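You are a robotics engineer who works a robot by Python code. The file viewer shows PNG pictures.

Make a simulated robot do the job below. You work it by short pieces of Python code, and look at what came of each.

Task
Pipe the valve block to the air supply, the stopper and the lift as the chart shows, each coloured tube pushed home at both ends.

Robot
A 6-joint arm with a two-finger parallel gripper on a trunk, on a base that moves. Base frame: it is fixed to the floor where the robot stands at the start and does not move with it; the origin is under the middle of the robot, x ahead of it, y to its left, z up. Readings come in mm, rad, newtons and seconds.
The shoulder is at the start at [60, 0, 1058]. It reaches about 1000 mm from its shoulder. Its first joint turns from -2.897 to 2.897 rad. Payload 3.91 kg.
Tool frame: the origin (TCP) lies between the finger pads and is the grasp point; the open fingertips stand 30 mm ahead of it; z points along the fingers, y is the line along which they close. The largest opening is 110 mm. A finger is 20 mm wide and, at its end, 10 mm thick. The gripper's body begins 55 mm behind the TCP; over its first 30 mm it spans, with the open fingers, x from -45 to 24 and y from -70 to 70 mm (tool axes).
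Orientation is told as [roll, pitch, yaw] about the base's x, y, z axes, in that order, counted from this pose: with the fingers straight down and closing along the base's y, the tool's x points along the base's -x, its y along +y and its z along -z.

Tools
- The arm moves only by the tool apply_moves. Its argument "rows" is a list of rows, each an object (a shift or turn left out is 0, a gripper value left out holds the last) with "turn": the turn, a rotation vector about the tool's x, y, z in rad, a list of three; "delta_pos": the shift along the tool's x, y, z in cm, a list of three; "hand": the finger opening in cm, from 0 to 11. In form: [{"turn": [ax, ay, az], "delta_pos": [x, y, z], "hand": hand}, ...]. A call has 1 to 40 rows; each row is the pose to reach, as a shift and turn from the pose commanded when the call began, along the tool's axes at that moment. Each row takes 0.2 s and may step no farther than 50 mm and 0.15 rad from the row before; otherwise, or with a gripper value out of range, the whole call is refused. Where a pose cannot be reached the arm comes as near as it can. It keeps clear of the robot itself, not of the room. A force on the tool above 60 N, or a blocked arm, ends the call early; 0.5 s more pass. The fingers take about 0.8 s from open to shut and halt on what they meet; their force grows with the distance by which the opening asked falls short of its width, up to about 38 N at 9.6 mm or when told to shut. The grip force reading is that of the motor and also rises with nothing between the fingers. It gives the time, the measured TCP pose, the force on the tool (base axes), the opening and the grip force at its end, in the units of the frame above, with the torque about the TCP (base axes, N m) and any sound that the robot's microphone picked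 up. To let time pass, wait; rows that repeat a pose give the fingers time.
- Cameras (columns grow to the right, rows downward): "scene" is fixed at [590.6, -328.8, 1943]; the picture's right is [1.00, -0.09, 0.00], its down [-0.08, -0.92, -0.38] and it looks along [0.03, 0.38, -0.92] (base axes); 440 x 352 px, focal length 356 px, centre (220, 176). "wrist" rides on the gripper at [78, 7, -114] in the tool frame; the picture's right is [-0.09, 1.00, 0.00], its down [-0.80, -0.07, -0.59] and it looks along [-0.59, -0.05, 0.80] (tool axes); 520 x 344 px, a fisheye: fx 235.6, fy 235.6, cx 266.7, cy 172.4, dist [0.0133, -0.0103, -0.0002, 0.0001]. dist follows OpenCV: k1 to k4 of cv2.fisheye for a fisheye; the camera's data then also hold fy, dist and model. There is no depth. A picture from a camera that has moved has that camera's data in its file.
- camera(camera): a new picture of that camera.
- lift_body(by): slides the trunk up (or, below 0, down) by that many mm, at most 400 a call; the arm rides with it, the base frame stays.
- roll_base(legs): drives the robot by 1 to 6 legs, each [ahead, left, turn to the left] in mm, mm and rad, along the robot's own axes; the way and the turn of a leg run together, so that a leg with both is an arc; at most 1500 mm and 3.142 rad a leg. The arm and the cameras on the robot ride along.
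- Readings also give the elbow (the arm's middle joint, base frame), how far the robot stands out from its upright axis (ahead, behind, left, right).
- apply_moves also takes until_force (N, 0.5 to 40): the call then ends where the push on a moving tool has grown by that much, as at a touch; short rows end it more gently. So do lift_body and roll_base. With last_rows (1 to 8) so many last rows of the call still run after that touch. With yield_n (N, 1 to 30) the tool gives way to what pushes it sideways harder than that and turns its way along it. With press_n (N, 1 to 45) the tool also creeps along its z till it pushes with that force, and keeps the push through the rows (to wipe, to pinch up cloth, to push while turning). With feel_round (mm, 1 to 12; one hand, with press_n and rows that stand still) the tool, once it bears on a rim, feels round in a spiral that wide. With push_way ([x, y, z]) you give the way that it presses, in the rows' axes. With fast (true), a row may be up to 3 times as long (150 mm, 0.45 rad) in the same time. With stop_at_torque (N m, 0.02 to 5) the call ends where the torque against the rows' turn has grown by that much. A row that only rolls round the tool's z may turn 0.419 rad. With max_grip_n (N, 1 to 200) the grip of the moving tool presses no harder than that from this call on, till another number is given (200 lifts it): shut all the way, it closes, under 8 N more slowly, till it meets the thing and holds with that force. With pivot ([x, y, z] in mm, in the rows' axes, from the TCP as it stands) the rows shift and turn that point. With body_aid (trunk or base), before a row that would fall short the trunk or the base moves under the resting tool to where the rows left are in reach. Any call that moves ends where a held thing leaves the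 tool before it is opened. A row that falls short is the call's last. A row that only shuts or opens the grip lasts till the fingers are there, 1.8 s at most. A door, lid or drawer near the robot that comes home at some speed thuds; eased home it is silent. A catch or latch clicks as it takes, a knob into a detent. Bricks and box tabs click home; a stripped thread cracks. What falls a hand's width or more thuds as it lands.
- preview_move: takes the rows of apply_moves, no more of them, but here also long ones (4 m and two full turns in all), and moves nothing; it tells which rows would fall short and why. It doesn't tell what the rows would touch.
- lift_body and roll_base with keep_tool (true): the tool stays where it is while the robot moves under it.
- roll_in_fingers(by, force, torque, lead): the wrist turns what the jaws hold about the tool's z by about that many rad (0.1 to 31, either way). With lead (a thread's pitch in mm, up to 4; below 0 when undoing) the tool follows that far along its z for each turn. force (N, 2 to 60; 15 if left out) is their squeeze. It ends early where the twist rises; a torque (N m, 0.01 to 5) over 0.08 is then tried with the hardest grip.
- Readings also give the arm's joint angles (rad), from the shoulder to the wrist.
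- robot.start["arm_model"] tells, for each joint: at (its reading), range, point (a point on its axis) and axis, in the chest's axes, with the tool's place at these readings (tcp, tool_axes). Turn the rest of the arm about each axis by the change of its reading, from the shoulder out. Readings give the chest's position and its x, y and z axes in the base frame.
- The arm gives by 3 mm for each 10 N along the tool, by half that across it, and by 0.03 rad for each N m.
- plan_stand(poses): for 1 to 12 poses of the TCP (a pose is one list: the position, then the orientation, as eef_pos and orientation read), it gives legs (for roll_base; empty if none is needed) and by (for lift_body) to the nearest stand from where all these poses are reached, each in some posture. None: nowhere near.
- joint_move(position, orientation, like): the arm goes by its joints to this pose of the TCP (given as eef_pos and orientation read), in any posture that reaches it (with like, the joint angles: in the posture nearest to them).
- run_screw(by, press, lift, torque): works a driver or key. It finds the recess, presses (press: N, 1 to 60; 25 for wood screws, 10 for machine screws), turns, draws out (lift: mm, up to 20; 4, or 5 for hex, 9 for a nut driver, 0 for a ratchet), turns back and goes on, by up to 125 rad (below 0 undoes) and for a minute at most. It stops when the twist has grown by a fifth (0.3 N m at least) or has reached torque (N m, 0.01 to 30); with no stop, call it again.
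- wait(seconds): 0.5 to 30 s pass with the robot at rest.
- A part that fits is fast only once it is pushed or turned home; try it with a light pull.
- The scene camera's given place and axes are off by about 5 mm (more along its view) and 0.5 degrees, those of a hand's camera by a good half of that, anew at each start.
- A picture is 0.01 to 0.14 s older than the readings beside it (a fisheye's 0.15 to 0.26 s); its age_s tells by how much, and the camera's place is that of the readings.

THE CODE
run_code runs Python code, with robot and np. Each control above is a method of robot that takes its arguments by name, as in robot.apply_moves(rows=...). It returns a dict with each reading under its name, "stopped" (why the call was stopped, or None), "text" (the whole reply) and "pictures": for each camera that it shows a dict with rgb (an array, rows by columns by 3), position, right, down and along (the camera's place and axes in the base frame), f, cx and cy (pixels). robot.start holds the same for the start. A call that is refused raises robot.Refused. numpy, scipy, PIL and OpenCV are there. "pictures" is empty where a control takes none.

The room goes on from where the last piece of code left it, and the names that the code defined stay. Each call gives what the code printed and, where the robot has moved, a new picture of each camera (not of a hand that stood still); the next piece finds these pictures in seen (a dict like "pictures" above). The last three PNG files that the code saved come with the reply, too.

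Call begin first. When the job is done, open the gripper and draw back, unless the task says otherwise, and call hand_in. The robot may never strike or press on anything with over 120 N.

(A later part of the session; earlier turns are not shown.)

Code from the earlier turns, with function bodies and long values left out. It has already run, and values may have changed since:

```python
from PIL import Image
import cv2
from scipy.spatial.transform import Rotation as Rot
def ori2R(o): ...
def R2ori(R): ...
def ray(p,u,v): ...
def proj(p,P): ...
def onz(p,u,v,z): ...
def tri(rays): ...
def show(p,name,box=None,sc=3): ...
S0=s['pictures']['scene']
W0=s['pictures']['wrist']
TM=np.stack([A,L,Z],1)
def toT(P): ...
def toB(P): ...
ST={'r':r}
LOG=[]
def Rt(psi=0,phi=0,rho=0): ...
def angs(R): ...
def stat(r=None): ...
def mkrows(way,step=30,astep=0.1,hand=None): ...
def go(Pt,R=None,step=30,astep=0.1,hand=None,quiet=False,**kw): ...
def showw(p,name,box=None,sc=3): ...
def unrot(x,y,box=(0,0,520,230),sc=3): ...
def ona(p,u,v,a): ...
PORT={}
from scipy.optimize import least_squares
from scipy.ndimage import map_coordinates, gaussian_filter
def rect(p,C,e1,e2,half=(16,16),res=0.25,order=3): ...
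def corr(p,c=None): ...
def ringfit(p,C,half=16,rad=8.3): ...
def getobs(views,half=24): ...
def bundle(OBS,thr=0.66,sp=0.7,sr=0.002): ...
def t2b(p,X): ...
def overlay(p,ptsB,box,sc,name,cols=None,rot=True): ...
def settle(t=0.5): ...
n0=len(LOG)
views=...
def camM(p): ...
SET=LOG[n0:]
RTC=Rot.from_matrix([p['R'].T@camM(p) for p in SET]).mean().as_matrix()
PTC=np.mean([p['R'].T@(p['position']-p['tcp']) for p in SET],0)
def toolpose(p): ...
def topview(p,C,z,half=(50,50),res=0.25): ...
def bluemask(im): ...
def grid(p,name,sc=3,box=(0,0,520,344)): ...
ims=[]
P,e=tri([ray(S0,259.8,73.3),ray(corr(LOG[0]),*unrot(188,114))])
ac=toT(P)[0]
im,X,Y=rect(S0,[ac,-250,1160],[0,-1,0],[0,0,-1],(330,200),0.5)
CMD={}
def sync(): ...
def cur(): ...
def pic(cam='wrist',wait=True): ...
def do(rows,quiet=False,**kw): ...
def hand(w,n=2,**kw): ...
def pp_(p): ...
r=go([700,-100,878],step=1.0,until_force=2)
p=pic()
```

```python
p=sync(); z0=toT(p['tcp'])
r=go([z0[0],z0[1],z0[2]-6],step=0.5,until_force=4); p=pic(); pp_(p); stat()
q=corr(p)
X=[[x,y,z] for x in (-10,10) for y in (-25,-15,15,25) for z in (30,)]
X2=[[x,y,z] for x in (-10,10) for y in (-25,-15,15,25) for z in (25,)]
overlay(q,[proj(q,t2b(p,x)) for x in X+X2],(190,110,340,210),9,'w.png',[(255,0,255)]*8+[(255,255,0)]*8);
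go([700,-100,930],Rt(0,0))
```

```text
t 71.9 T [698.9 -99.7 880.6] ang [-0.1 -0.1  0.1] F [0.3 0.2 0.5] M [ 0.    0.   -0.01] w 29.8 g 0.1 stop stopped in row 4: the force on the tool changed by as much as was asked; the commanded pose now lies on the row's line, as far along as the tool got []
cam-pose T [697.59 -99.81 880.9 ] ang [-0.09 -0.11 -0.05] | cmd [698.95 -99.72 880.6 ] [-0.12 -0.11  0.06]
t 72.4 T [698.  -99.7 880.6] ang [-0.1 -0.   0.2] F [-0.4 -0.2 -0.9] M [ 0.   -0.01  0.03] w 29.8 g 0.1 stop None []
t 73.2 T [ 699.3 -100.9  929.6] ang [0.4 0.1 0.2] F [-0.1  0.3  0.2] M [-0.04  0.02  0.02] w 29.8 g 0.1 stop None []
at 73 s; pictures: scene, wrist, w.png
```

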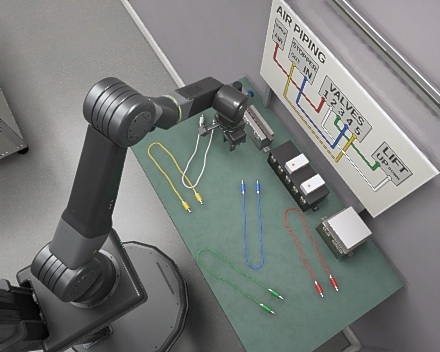

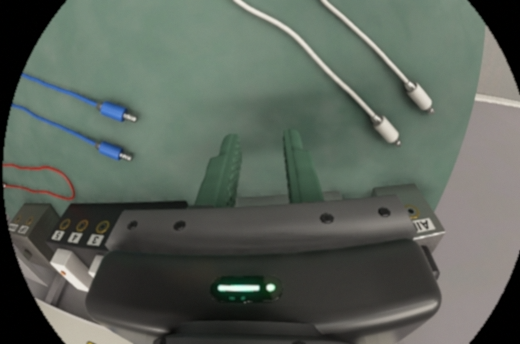

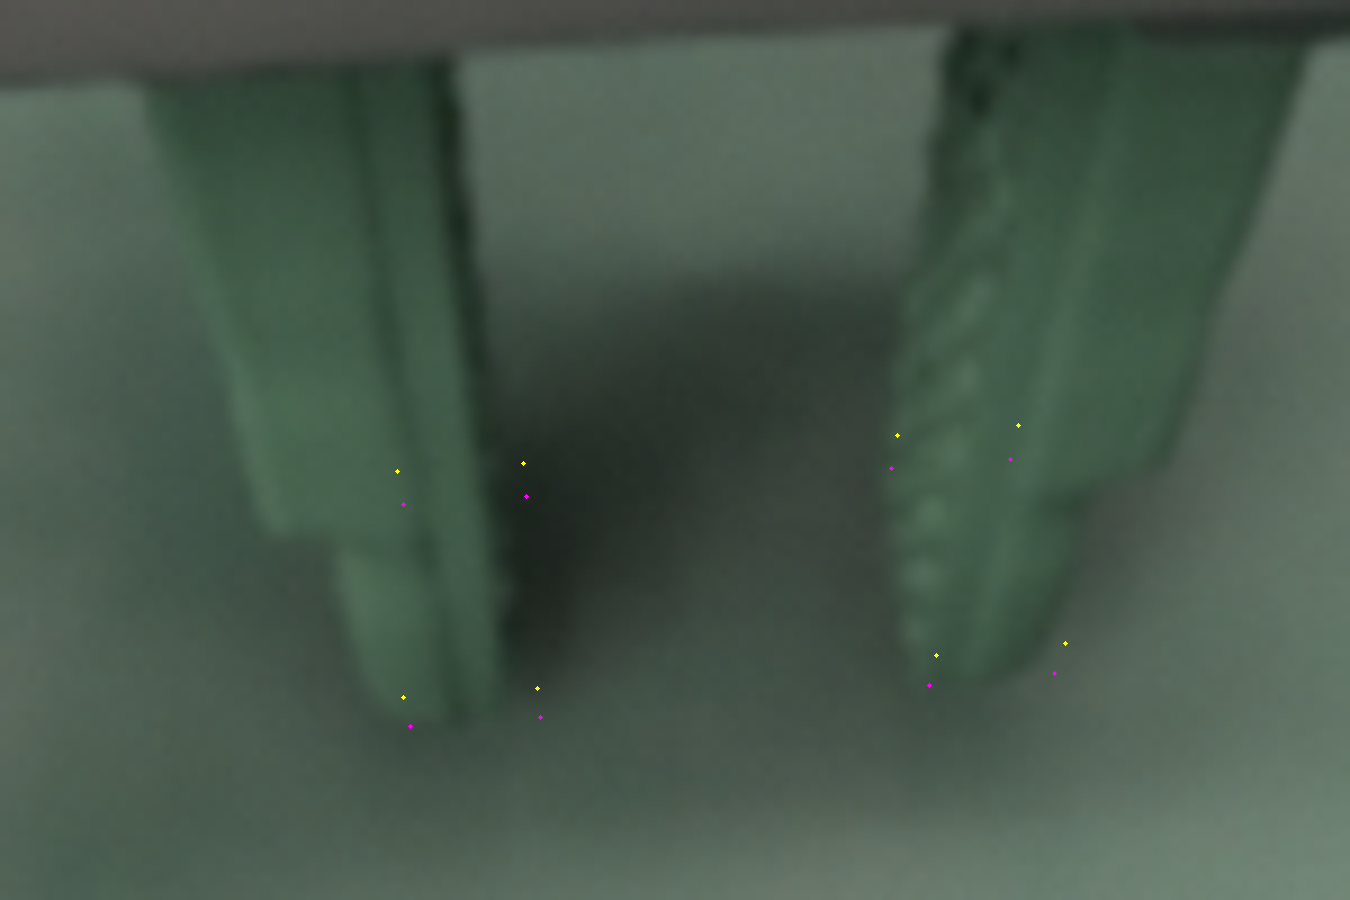

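```python
def tex(p,C,z,half):
    im=rect(corr(p),[C[0],C[1],z],[0,-1,0],[-1,0,0],half,1.0)[0].astype(float).mean(2)
    return gaussian_filter(im,1.5)-gaussian_filter(im,7)
def ncc(a,b): a=a-a.mean();b=b-b.mean(); return (a*b).sum()/np.sqrt((a*a).sum()*(b*b).sum())
for (i,j,C) in [(15,16,[690,-110]),(16,20,[700,-140]),(14,19,[680,-150]),(13,24,[600,-330]),(12,21,[660,-340]),(22,23,[640,-520])]:
    zs=np.arange(844,864,1.); v=[ncc(tex(LOG[i],C,z,(35,30)),tex(LOG[j],C,z,(35,30))) for z in zs]
    print(i,j,zs[np.argmax(v)],np.round(np.max(v),2))
# red tube centre line sweep
def redm(p,z):
    im=rect(corr(p),[715,-420,z],[0,-1,0],[-1,0,0],(70,50),0.5)[0].astype(float); return np.clip(im[...,0]-im[...,1],0,200)
for i,j in [(22,21),(23,25),(24,21),(22,23)]:
    zs=np.arange(848,864,.5); v=[ncc(redm(LOG[i],z),redm(LOG[j],z)) for z in zs]; print('red',i,j,zs[np.argmax(v)],np.round(np.max(v),2))
p=LOG[13]; q=corr(p); p['tcp'],p['R']=toolpose(p)
p0=dict(W0); p0['tcp'],p0['R']=toolpose(p0); q=corr(p0)
X=[[x,y+2,z] for x in (-10,10) for y in (-65,-55,55,65) for z in (30,)]
overlay(q,[proj(q,t2b(p0,x)) for x in X],(130,110,400,220),6,'w.png',rot=False);
```

```text
15 16 844.0 -0.11
16 20 853.0 0.38
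14 19 862.0 -0.07
code18:5: RuntimeWarning: invalid value encountered in scalar divide
  def ncc(a,b): a=a-a.mean();b=b-b.mean(); return (a*b).sum()/np.sqrt((a*a).sum()*(b*b).sum())
13 24 844.0 nan
12 21 854.0 0.12
22 23 863.0 0.06
red 22 21 857.0 0.9
red 23 25 853.0 0.97
red 24 21 848.0 0.98
red 22 23 854.0 0.98
at 73 s; pictures: w.png
```

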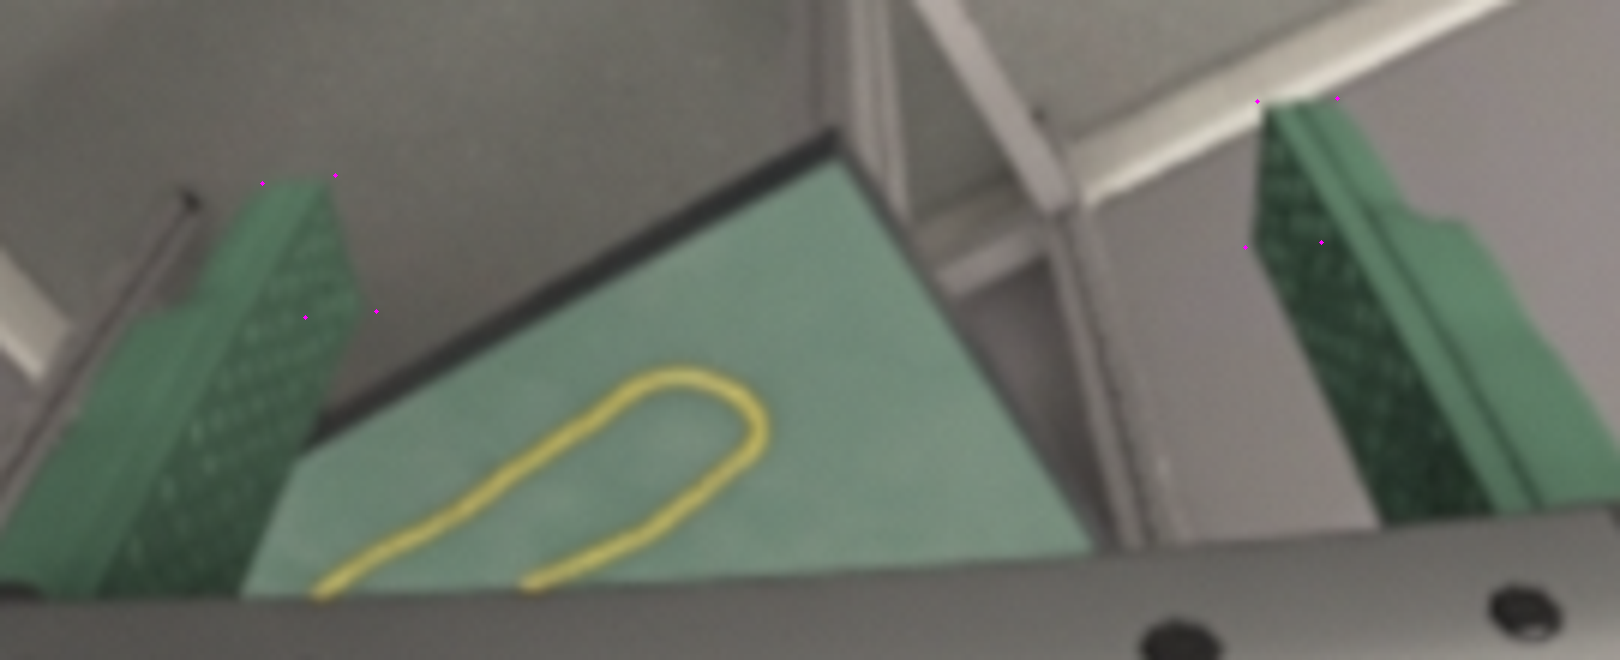

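```python
YOFF=2.0
def rays_grid(q,box):
    u,v=np.meshgrid(np.arange(box[0],box[2]),np.arange(box[1],box[3]))
    x=(u-q['cx'])/q['f']; y=(v-q['cy'])/q['fy']; td=np.hypot(x,y); t=td.copy(); k=q['dist']
    for _ in range(8): t=td/(1+k[0]*t**2+k[1]*t**4+k[2]*t**6+k[3]*t**8)
    s_=np.sin(t)/np.maximum(td,1e-9)
    d=(x*s_)[...,None]*q['right']+(y*s_)[...,None]*q['down']+np.cos(t)[...,None]*q['along']
    return u,v,d
def axis_of(psi,pit): 
    psi,pit=np.radians([psi,pit]); return np.array([np.cos(psi)*np.cos(pit),np.sin(psi)*np.cos(pit),np.sin(pit)])
def cylpts(C,ax,r,s0,s1,n=32):
    e1=np.cross(ax,[0,0,1.]); e1/=np.linalg.norm(e1); e2=np.cross(ax,e1); th=np.linspace(0,2*np.pi,n,endpoint=False)
    c=r*(np.cos(th)[:,None]*e1+np.sin(th)[:,None]*e2)
    return np.vstack([C+ax*s0+c,C+ax*s1+c])
from scipy.spatial import ConvexHull
def sil(q,pts,u,v):
    uv=proj(q,pts@TM.T); h=ConvexHull(uv).equations
    return (u[...,None]*h[:,0]+v[...,None]*h[:,1]+h[:,2]).max(-1)   # signed distance px
def drawplug(q,C,psi,pit=0,sc=8,m=34,parts=None):
    c=proj(q,toB(C)); box=[int(c[0])-m,int(c[1])-m,int(c[0])+m,int(c[1])+m]
    pad=cv2.copyMakeBorder(q['rgb'],80,80,80,80,cv2.BORDER_CONSTANT)
    im=cv2.resize(pad[box[1]+80:box[3]+80,box[0]+80:box[2]+80],None,fx=sc,fy=sc,interpolation=cv2.INTER_CUBIC)
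    ax=axis_of(psi,pit)
    for (r_,s0,s1) in parts or PARTS:
        uv=proj(q,cylpts(np.asarray(C,float),ax,r_,s0,s1)@TM.T); uv=uv[ConvexHull(uv).vertices]
        cv2.polylines(im,[(((uv-box[:2]+.5)*sc-.5)*16).astype(np.int32)],True,(255,0,255),1,cv2.LINE_AA,4)
    return np.rot90(im,2).copy()
def cmask(rgb,col):
    f=rgb.astype(float); R_,G_,B_=f[...,0],f[...,1],f[...,2]; S_=f.sum(-1)+20
    if col=='w': return np.clip((f.min(-1)-95)/90,0,1)
    if col=='b': return np.clip(((B_-R_)/S_-0.03)/0.22,0,1)
    if col=='r': return np.clip(((R_-G_)/S_+0.04)/0.35,0,1)
    if col=='y': return np.clip(((R_-B_)/S_+0.02)/0.28,0,1)
    if col=='g': return np.clip(((2*G_-R_-B_)/S_-0.14)/0.4,0,1)
def fitplug(views,col,x0,free,m=26):
    # x = a,l,z,psi,pit,r,len
    x0=np.array(x0,float); data=[]
    for p in views:
        q=corr(p); c=proj(q,toB(x0[:3])); box=[max(0,int(c[0])-m),max(0,int(c[1])-m),min(520,int(c[0])+m),min(344,int(c[1])+m)]
        u,v=np.meshgrid(np.arange(box[0],box[2]),np.arange(box[1],box[3]))
        data.append((q,u,v,cmask(q['rgb'][box[1]:box[3],box[0]:box[2]],col)))
    def res(y):
        x=x0.copy(); x[free]=y; ax=axis_of(x[3],x[4]); out=[]
        for q,u,v,M in data:
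            d=sil(q,cylpts(x[:3],ax,x[5],-x[6]/2,x[6]/2),u,v)
            if col=='w':
                d=np.minimum(d,sil(q,cylpts(x[:3],ax,2.3,-x[6]/2-25,x[6]/2+13,12),u,v))
            out.append((1/(1+np.exp(np.clip(d/0.6,-30,30)))-M).ravel())
        return np.concatenate(out)
    s_=least_squares(res,x0[free],diff_step=None,x_scale=1.0,max_nfev=40); x=x0.copy(); x[free]=s_.x
    return x
PARTS=[(7,-12.5,12.5),(2.8,12.5,26)]
ims=[]
for col,vs_,x0 in [('w',[15,17,18,19,len(LOG)-1],[714,20,859,57,0,7,25]),('b',[11,12,13,14,20],[711,-261,859,60,0,7,25])]:
    x=fitplug([LOG[i] for i in vs_],col,x0,list(range(7))); print(x)
    ims.append(np.hstack([drawplug(corr(LOG[i]),x[:3],x[3],x[4],5,32,[(x[5],-x[6]/2,x[6]/2),(2.8,x[6]/2,x[6]/2+14)]) for i in vs_]))
Image.fromarray(np.vstack(ims)).save('m.png')
```

```text
[712.518  19.101 858.499  47.055  -2.332   5.891  22.072]
[ 710.914 -261.508  858.289   62.306    3.599    7.224   23.436]
at 73 s; pictures: m.png
```

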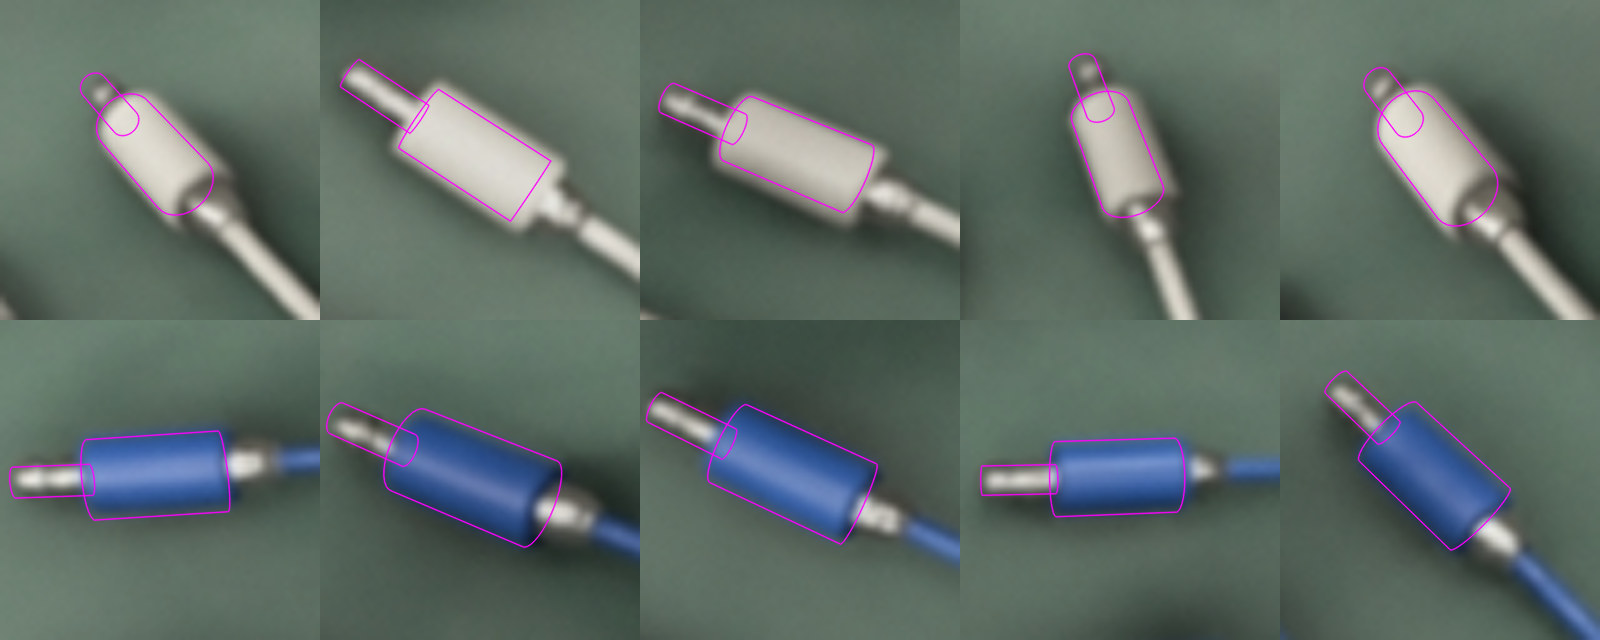

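```python
ZP=858.4; ZG=881.5; XO=1.0
PARTS=[(7,-12,12),(2.8,12,26)]
def tcp_for(C,psi,z):
    ax=axis_of(psi,0); lf=np.array([-ax[1],ax[0],0])
    P=np.asarray(C,float)-ax*XO-lf*YOFF; P[2]=z; return P
def look_plug(col,C,psi,z=ZP,name='m.png'):
    p=sync(); x=fitplug([p],col,[C[0],C[1],z,psi,0,7 if col!='w' else 6.6,24],[0,1,3]); print('plug',x[:4])
    im=drawplug(corr(p),x[:3],x[3],0,7,60); Image.fromarray(im).save(name)
    return x
def hover(C,psi,z=925,w=34,via=960):
    P0=toT(CMD['P']); T=tcp_for(C,psi,z); way=[]
    if np.linalg.norm((P0-T)[:2])>40:
        if P0[2]<via-1: way.append(([P0[0],P0[1],via],None))
        way.append(([T[0],T[1],via],Rt(psi,0)))
    way.append((T,Rt(psi,0)))
    rows=mkrows(way,step=35,astep=0.13,hand=w)
    return do(rows)
sync()
hover([710.9,-261.5,ZP],62)
x=look_plug('b',[710.9,-261.5],62); pp_(LOG[-1])
```

```text
t 76.9 T [ 712.6 -263.9  923.3] ang [61.8  0.2 -0.2] F [-0.3  0.3  0. ] M [ 0.01 -0.    0.04] w 33.4 g 0.1 stop None []
plug [ 710.662 -262.601  858.4     59.971]
cam-pose T [ 712.66 -263.59  923.68] ang [61.94  0.22 -0.25] | cmd [ 712.66 -263.59  923.68] [61.94  0.22 -0.25]
at 77 s; pictures: scene, wrist, m.png
```

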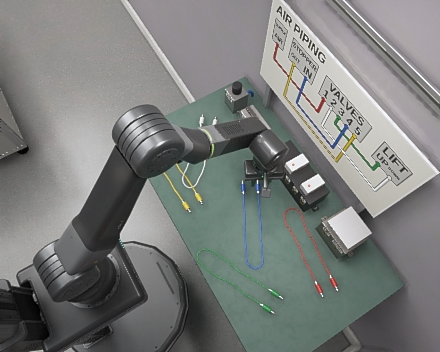

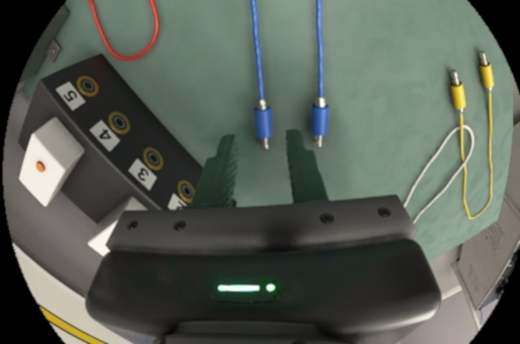

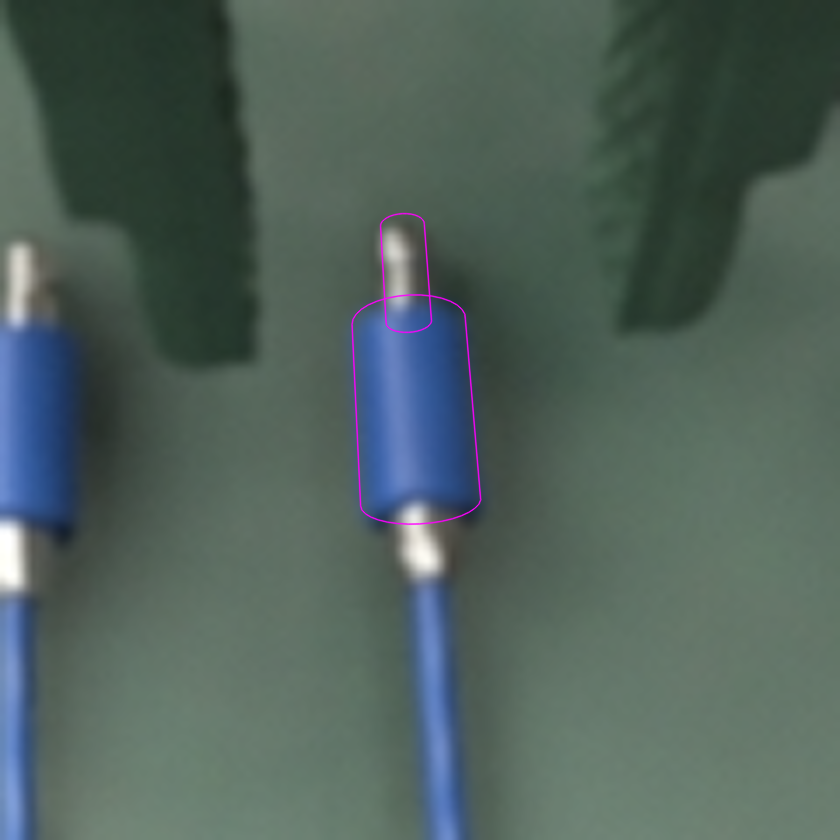

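```python
def descend(x,zg=ZG):
    go(tcp_for(x[:3],x[3],zg+14),Rt(x[3],0),step=8,quiet=True,until_force=6)
    sync()
    go(tcp_for(x[:3],x[3],zg),Rt(x[3],0),step=3,until_force=4)
def inhand(p,x):
    c=p['R'].T@(toB(x[:3])-p['tcp']); ax=p['R'].T@toB(axis_of(x[3],x[4])); return c,ax
x[:2]=[710.5,-262.8]; x[3]=60.5
descend(x); x=look_plug('b',x,x[3]); pp_(LOG[-1]); print(inhand(LOG[-1],x))
```

```text
t 80.9 T [ 712.1 -265.5  881.3] ang [60.3  0.1  0. ] F [-0.  -0.3  0.9] M [ 0.01 -0.03 -0.02] w 33.4 g 0.1 stop None []
plug [ 710.768 -263.116  858.4     60.981]
cam-pose T [ 712.21 -264.45  880.82] ang [60.37  0.13 -0.02] | cmd [ 712.21 -264.45  880.82] [60.37  0.13 -0.02]
(array([-0.396,  1.925, 22.421]), array([-1.   ,  0.011,  0.002]))
at 81 s; pictures: scene, wrist, m.png
```

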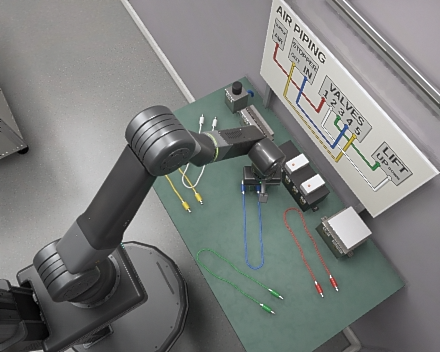

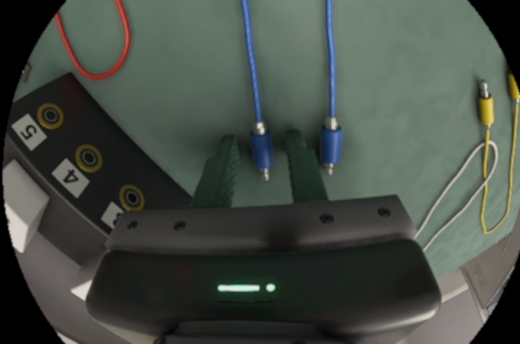

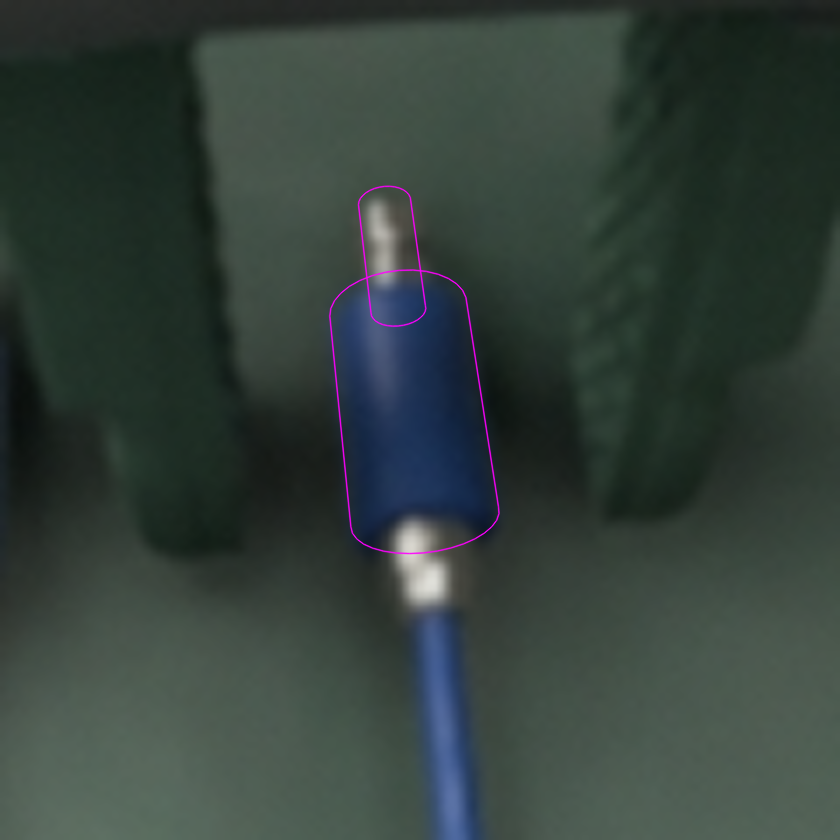

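```python
def crop(p,sc=6,box=(215,105,315,215)):
    return np.rot90(cv2.resize(p['rgb'][box[1]:box[3],box[0]:box[2]],None,fx=sc,fy=sc,interpolation=cv2.INTER_CUBIC),2)
def bright(im,g=0.7): return (255*(im/255.)**g).astype(np.uint8)
hand(0,1); pa=sync(); stat(); pp_(pa)
T=toT(CMD['P']); go([T[0],T[1],930],None,step=10); pb=sync(); stat()
Image.fromarray(bright(np.hstack([crop(pa),crop(pb)]))).save('m.png')
```

```text
t 82.2 T [ 711.6 -263.9  881.6] ang [60.3  0.1  0. ] F [-0.4  0.2 -0.1] M [-0.    0.01 -0.01] w 12.2 g 38.0 stop None []
t 82.7 T [ 711.6 -263.9  881.6] ang [60.3  0.1  0. ] F [ 0.3 -0.4 -0.8] M [ 0.01  0.   -0.03] w 12.2 g 38.1 stop None []
cam-pose T [ 711.78 -264.66  880.96] ang [60.37  0.09  0.03] | cmd [ 711.78 -264.66  880.96] [60.37  0.09  0.03]
t 84.3 T [ 712.1 -265.5  929.9] ang [60.3  0.1  0. ] F [-0.2 -0.1 -0.7] M [-0.02 -0.01  0.02] w 12.2 g 37.6 stop None []
t 84.8 T [ 711.8 -265.4  930.2] ang [60.3  0.1  0. ] F [ 0.2 -0.2 -0.1] M [ 0.03  0.02 -0.01] w 12.2 g 38.2 stop None []
at 85 s; pictures: scene, wrist, m.png
```

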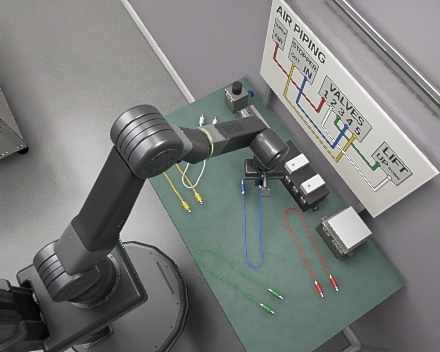

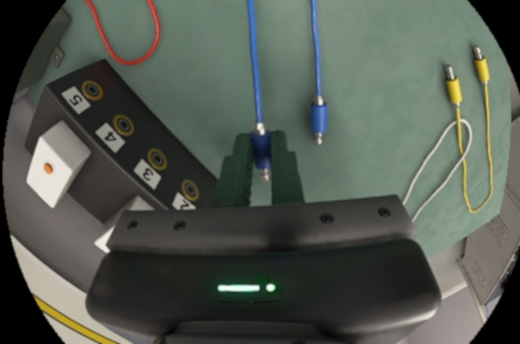

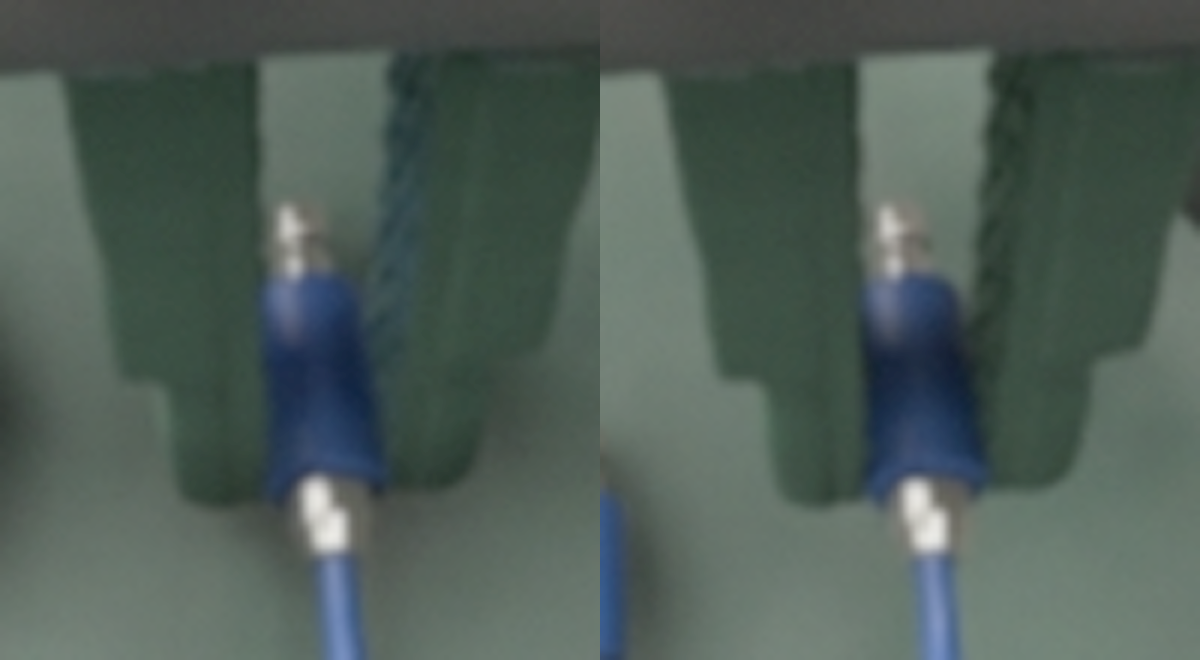

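```python
H={'c':np.array([-0.4,2.0,22.5])}
def tcp_port(k,gap):
    P=PORT[k].copy(); P[0]+=-gap-26+H['c'][0]; P[1]-=H['c'][1]; P[2]=PZ+H['c'][2]; return P
PZ=894.9
def tipB(p): return toT(t2b(p,H['c']+[-26,0,0]))
def portview(p,k,sc=8,box=(225,115,305,205)):
    q=corr(p); im=cv2.resize(bright(p['rgb'])[box[1]:box[3],box[0]:box[2]],None,fx=sc,fy=sc,interpolation=cv2.INTER_CUBIC)
    raw=im.copy()
    def pl(pts,col,hull=True):
        uv=proj(q,pts@TM.T); uv=uv[ConvexHull(uv).vertices]
        cv2.polylines(im,[(((uv-box[:2]+.5)*sc-.5)*16).astype(np.int32)],True,col,1,cv2.LINE_AA,4)
    C=toT(t2b(p,H['c'])); ax=-toT(p['R'][:,0])
    for (r_,s0,s1) in PARTS: pl(cylpts(C,ax,r_,s0,s1),(255,0,255))
    for r_ in (3.2,8.3): pl(cylpts(PORT[k],np.array([1.,0,0]),r_,0,0.01),(0,255,255))
    return np.hstack([np.rot90(raw,2),np.rot90(im,2)])
def align(k,gap,n=3,tol=0.5):
    for i in range(n):
        p=sync(); T=tcp_port(k,gap); e=toT(p['tcp'])-T; a_=angs(p['R'])
        print('err',e.round(2),'ang',a_.round(2),'tip-port',(tipB(p)-PORT[k]).round(2))
        if np.abs(e[1:]).max()<tol and abs(e[0])<2 and np.abs(a_).max()<0.6: break
        if i<n-1: go(T,Rt(0.2,0),quiet=True)
    return p
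T=tcp_port('4',8)
do(mkrows([([T[0]-25,T[1],928],Rt(0,0)),(T,Rt(0.2,0))],step=12,astep=0.1))
p=align('4',8); Image.fromarray(portview(p,'4')).save('m.png')
```

```text
t 88.2 T [ 758.1 -344.4  916.6] ang [ 0.4 -0.  -0.2] F [ 1.5  0.3 -0.9] M [-0.    0.04 -0.01] w 12.2 g 38.2 stop None []
err [ 0.77 -3.04 -0.47] ang [ 0.41 -0.11 -0.31] tip-port [-7.29 -2.97 -0.47]
err [-0.85  1.12  0.7 ] ang [0.36 0.06 0.16] tip-port [-8.84  1.34  0.81]
err [ 0.94 -0.1  -0.41] ang [-0.16  0.05  0.14] tip-port [-7.04 -0.11 -0.32]
at 91 s; pictures: scene, wrist, m.png
```

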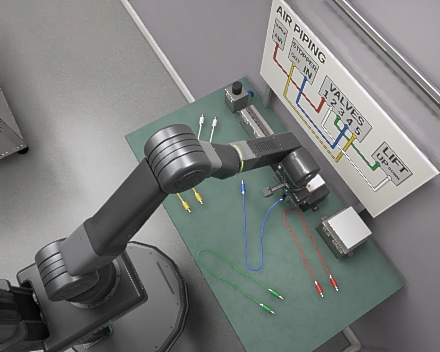

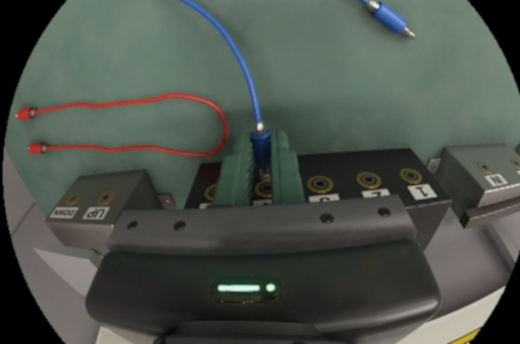

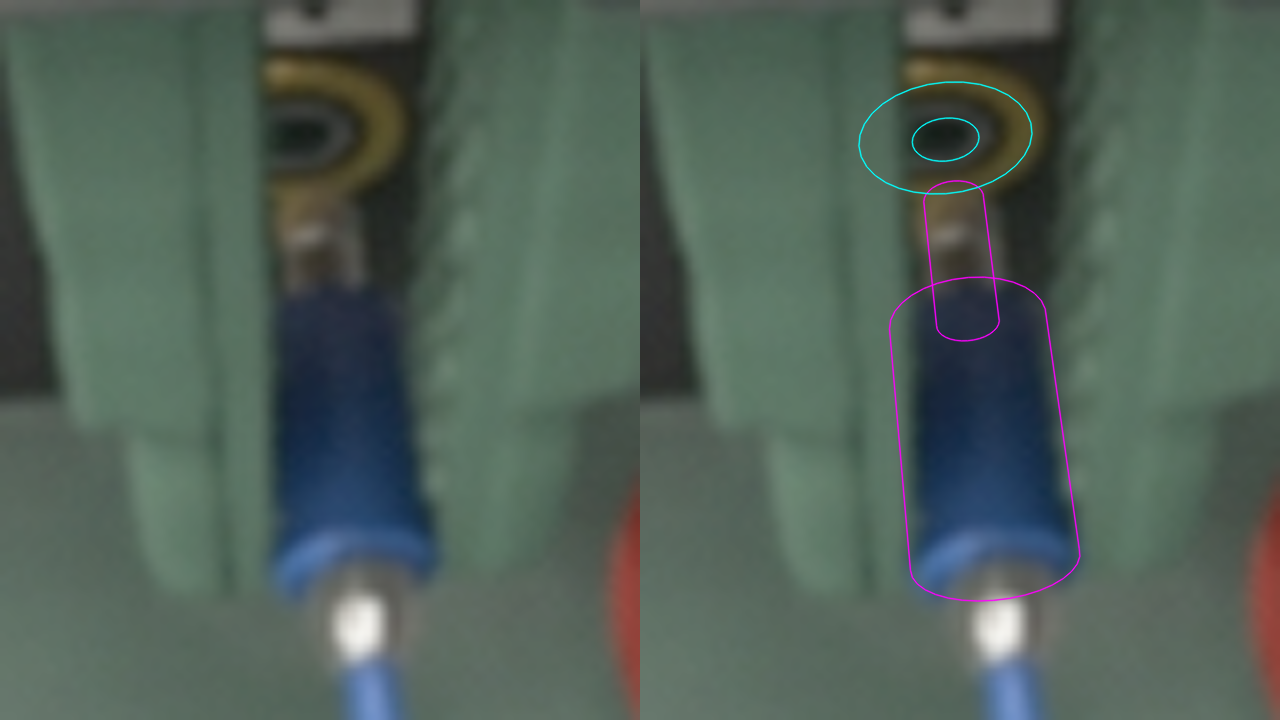

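```python
def adv(d,f,step=1.0,dl=0,dz=0,**kw):
    T=toT(CMD['P'])+[d,dl,dz]; r=go(T,None,step=step,until_force=f,**kw); 
    extra=[l for l in r['text'].split('\n') if l.split(':')[0] not in ('clock','eef_pos','orientation','force','wrist_torque','width','grip_force','joint angles','elbow','trunk travel left (down, up)','robot x, y, heading','stands out','chest position','chest axes',"joints allow a turn about the tool's z of")]
    if extra: print(extra)
    return r
adv(22,5,dz=0.4); p=sync(); stat(); print('tip-port',tipB(p)-PORT['4']); Image.fromarray(portview(p,'4')).save('m.png')
```

```text
t 93.8 T [ 766.3 -342.4  918.6] ang [-0.1 -0.1  0.4] F [-1.3  1.   1.1] M [ 0.05 -0.01 -0.01] w 12.2 g 37.4 stop stopped in row 12: the force on the tool changed by as much as was asked; the commanded pose now lies on the row's line, as far along as the tool got []
["stopped in row 12: the force on the tool changed by as much as was asked; the commanded pose now lies on the row's line, as far along as the tool got"]
t 94.3 T [ 766.1 -342.6  918.5] ang [-0.1 -0.1  0.4] F [-0.7  0.3  0.6] M [0.   0.03 0.04] w 12.2 g 37.2 stop None []
tip-port [-0.073 -0.735 -0.231]
at 94 s; pictures: scene, wrist, m.png
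```

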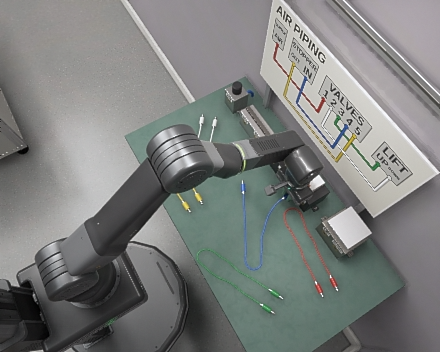

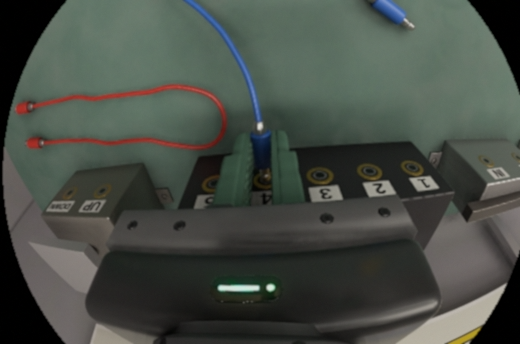

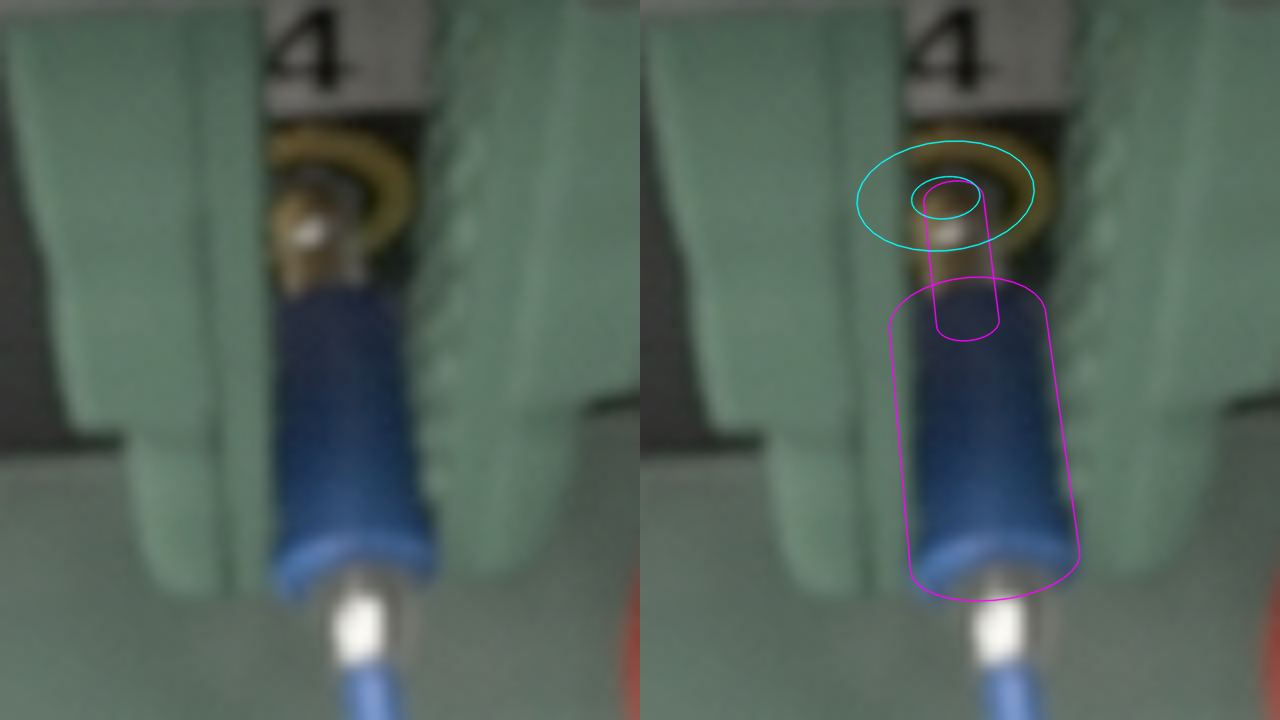

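```python
def step(d,dl=0,dz=0,k=None):
    T=toT(CMD['P'])+[d,dl,dz]; rows=mkrows([(T,None)],step=2); r=do(rows,quiet=True); r0=r
    p=pic(); r=ST['r']
    snd=[l for l in (r0['text']+'\n'+r['text']).split('\n') if any(w in l.lower() for w in ('sound','heard','click','microphone'))]
    print('cmd',(toT(CMD['P'])-tcp_port(k,0)).round(1),'tip',(tipB(p)-PORT[k]).round(1),'F',toT(r['force']).round(1),'M',toT(r['wrist_torque']).round(2),angs(p['R']).round(1),snd)
    return p,toT(r['force'])
p,F=step(-1,0.7,0.3,'4')
for i in range(8):
    p,F=step(1,0,0,'4')
    if np.linalg.norm(F)>12: break
Image.fromarray(portview(p,'4')).save('m.png')
```

```text
cmd [-1.  -0.1  0.1] tip [-0.  -0.5 -0.1] F [-0.5 -0.9  0.5] M [-0.01  0.02  0.03] [-0.1 -0.2  0.2] []
cmd [-0.  -0.1  0.1] tip [-0.1 -0.5 -0. ] F [-0.5  0.1 -1.2] M [0.01 0.02 0.  ] [-0.  -0.2  0.2] []
cmd [ 1.  -0.1  0.1] tip [1.4 0.2 1.1] F [-1.3  0.4  2.9] M [ 0.04 -0.02  0.03] [-0.1 -0.1  0.2] []
cmd [ 2.  -0.1  0.1] tip [1.9 0.2 1.1] F [-2.4  0.7  5.1] M [ 0.02 -0.04  0.02] [-0.1 -0.   0.2] []
cmd [ 3.  -0.1  0.1] tip [ 1.8 -0.3  0.9] F [-4.7  2.   5.5] M [ 0.07 -0.02  0.07] [ 0.  -0.1  0.3] []
cmd [ 4.  -0.1  0.1] tip [3.1 0.6 1.2] F [-4.7  1.7  6.1] M [0.07 0.   0.08] [-0.  -0.2  0.2] []
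cmd [ 5.  -0.1  0.1] tip [4.5 0.5 1.4] F [-3.9  1.3  5.4] M [ 0.04 -0.03  0.03] [-0.  -0.1  0.2] []
cmd [ 6.  -0.1  0.1] tip [5.  0.8 1.4] F [-5.6  1.3  5.1] M [ 0.05 -0.04  0.06] [ 0.  -0.2  0.3] []
cmd [ 7.  -0.1  0.1] tip [5.  0.8 1.4] F [-5.   1.8  6. ] M [ 0.06 -0.02  0.03] [-0.  -0.3  0.3] []
at 103 s; pictures: scene, wrist, m.png
```

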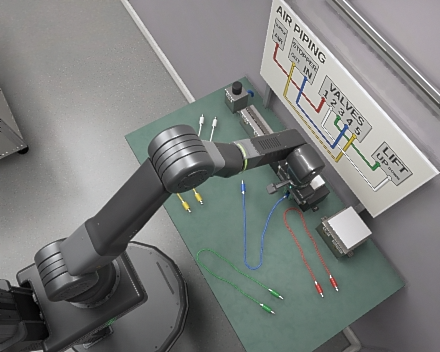

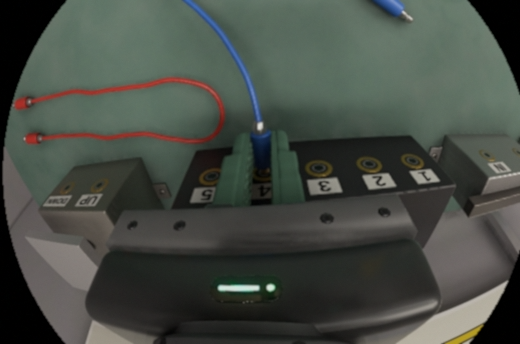

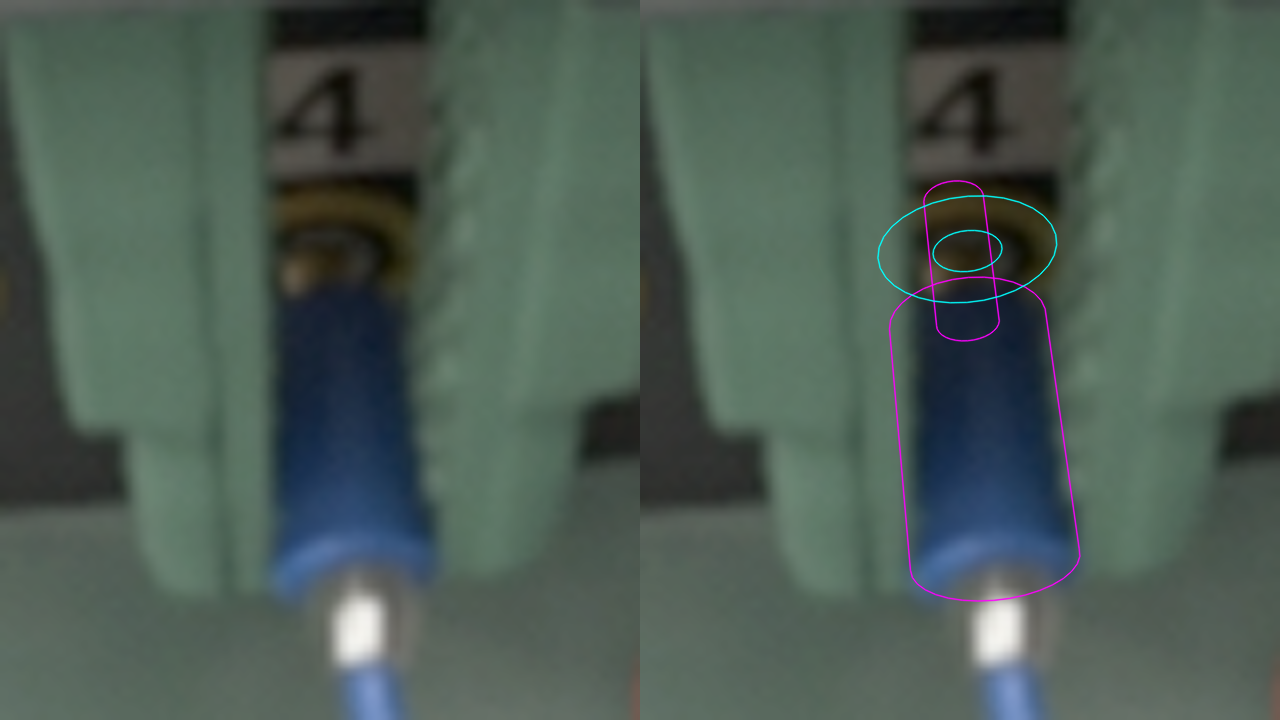

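```python
p,F=step(0.5,0.7,1.8,'4')
for i in range(12):
    p,F=step(1,np.clip(F[1]*.1,-.5,.5)*(abs(F[1])>1.5),np.clip(F[2]*.2,-.7,.7)*(abs(F[2])>1.5),'4')
    if np.linalg.norm(F)>22: break
Image.fromarray(portview(p,'4')).save('m.png')
```

```text
cmd [7.5 0.6 1.9] tip [6.3 0.4 2. ] F [-4.2 -0.2  1.3] M [-0.01  0.08 -0.02] [-0.2 -0.4  0.1] []
cmd [8.5 0.6 1.9] tip [6.5 0.4 2. ] F [-6.4  0.   1.1] M [-0.    0.09  0.  ] [-0.2 -0.5  0.2] []
cmd [9.5 0.6 1.9] tip [5.9 1.  0.3] F [-7.9 -1.1  2.7] M [-0.    0.16 -0.01] [-0.1 -0.6  0.1] []
cmd [10.5  0.6  2.4] tip [6.2 1.1 0.3] F [-9.1 -0.7  3. ] M [-0.04  0.16 -0.02] [-0.1 -0.7  0.1] []
cmd [11.5  0.6  3. ] tip [6.4 1.  1.2] F [-10.2   0.5   1.3] M [-0.02  0.25  0.02] [-0.1 -0.9  0.3] []
cmd [12.5  0.6  3. ] tip [9.7 1.5 1.5] F [-7.5 -1.9  0.8] M [-0.02  0.24 -0.01] [-0.1 -0.9  0.1] []
cmd [13.5  0.4  3. ] tip [10.7  0.7  1. ] F [-9.6 -1.2  0.2] M [-0.02  0.21 -0.02] [-0.2 -0.9  0.2] []
cmd [14.5  0.4  3. ] tip [11.8  0.6  1.5] F [-9.5 -0.7  0.7] M [0.02 0.21 0.02] [-0.1 -0.8  0.2] ['heard: snap']
cmd [15.5  0.4  3. ] tip [12.1  0.7  1.5] F [-8.7 -0.8  0.5] M [-0.02  0.24  0.01] [-0.1 -0.8  0.2] []
cmd [16.5  0.4  3. ] tip [12.7  0.7  1. ] F [-11.1   0.9   0.5] M [0.01 0.3  0.01] [-0.1 -1.1  0.3] []
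cmd [17.5  0.4  3. ] tip [11.5  1.7  0.5] F [-12.    1.4   1.1] M [0.03 0.38 0.05] [-0.  -1.3  0.3] []
cmd [18.5  0.4  3. ] tip [11.9  1.6  1.4] F [-17.   1.   0.] M [0.04 0.45 0.04] [-0.1 -1.5  0.2] []
cmd [19.5  0.4  3. ] tip [12.3  1.1  1.8] F [-20.2  -0.1   0.4] M [0.03 0.53 0.05] [-0.1 -1.6  0.2] []
at 115 s; pictures: scene, wrist, m.png
```

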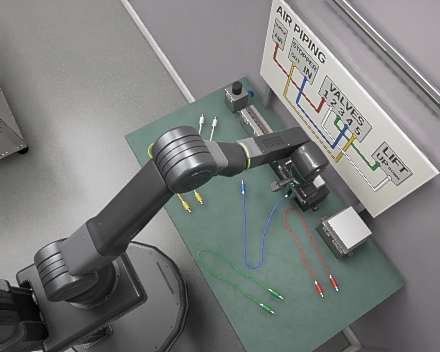

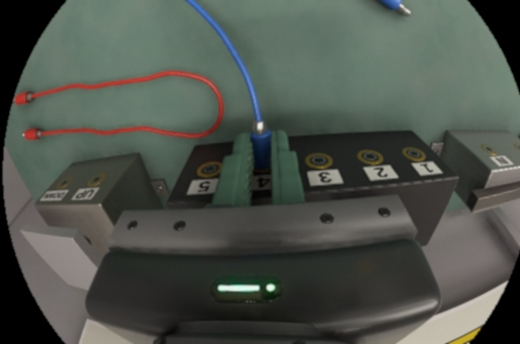

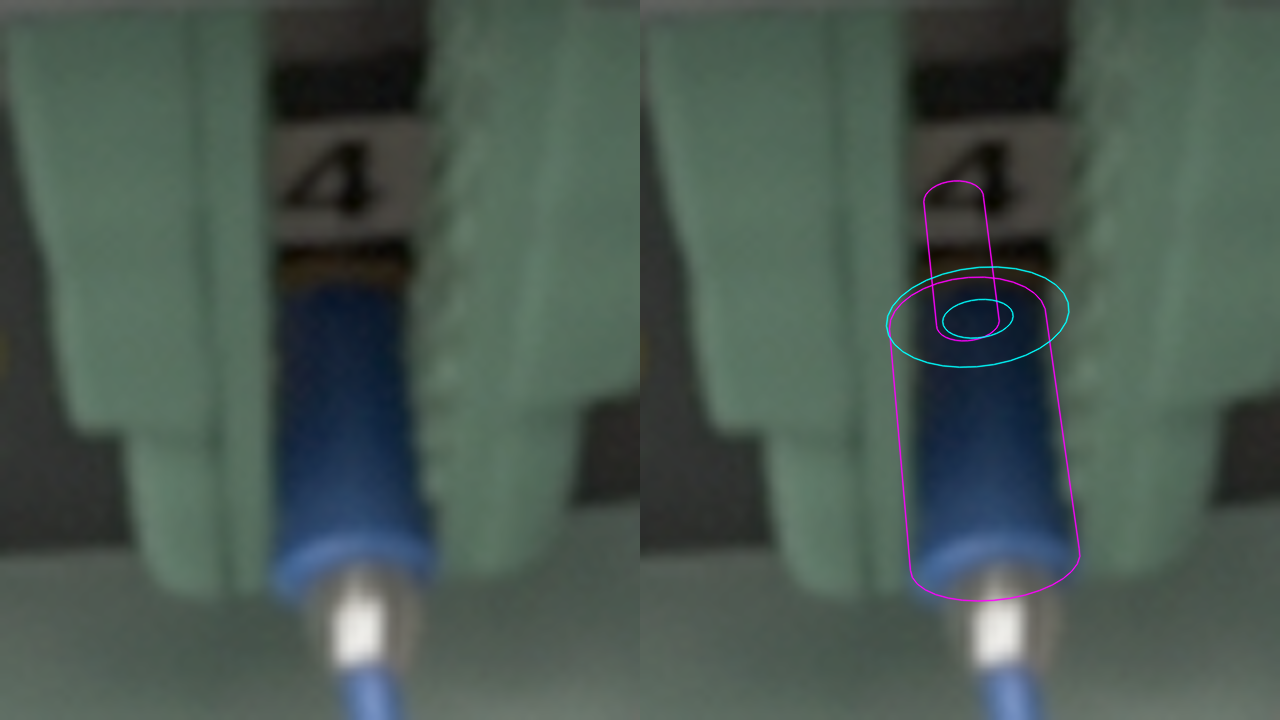

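```python
p,F=step(-4,0.2,-0.6,'4')
p,F=step(-3,0.2,-0.6,'4')
for i in range(6):
    p,F=step(-1,0,0,'4')
    if F[0]>7: break
Image.fromarray(portview(p,'4')).save('m.png')
```

```text
cmd [15.5  0.6  2.4] tip [12.3  0.4  1.4] F [-9.9 -0.2  1.6] M [0.   0.32 0.01] [-0.1 -1.   0.1] []
cmd [12.5  0.8  1.8] tip [11.9  1.5  2.9] F [-5.  -0.8  2.7] M [-0.03  0.17  0.02] [-0.1 -0.5  0.1] []
cmd [11.5  0.8  1.8] tip [12.2  1.   1.4] F [-1.  -0.5  2.1] M [-0.02  0.08  0.03] [-0.  -0.3  0.2] []
cmd [10.5  0.8  1.8] tip [13.3  1.   1.8] F [ 5.3 -0.  -1. ] M [-0.01 -0.04  0.  ] [-0.1 -0.   0.1] []
cmd [9.5 0.8 1.8] tip [11.3  2.   1.6] F [ 6.6 -1.4  0.6] M [ 0.01 -0.11 -0.02] [0.  0.1 0.1] []
cmd [8.5 0.8 1.8] tip [11.3 -0.3  2.1] F [ 8.5 -2.2 -0.8] M [-0.03 -0.16 -0.02] [-0.2  0.2  0. ] []
at 121 s; pictures: scene, wrist, m.png
```

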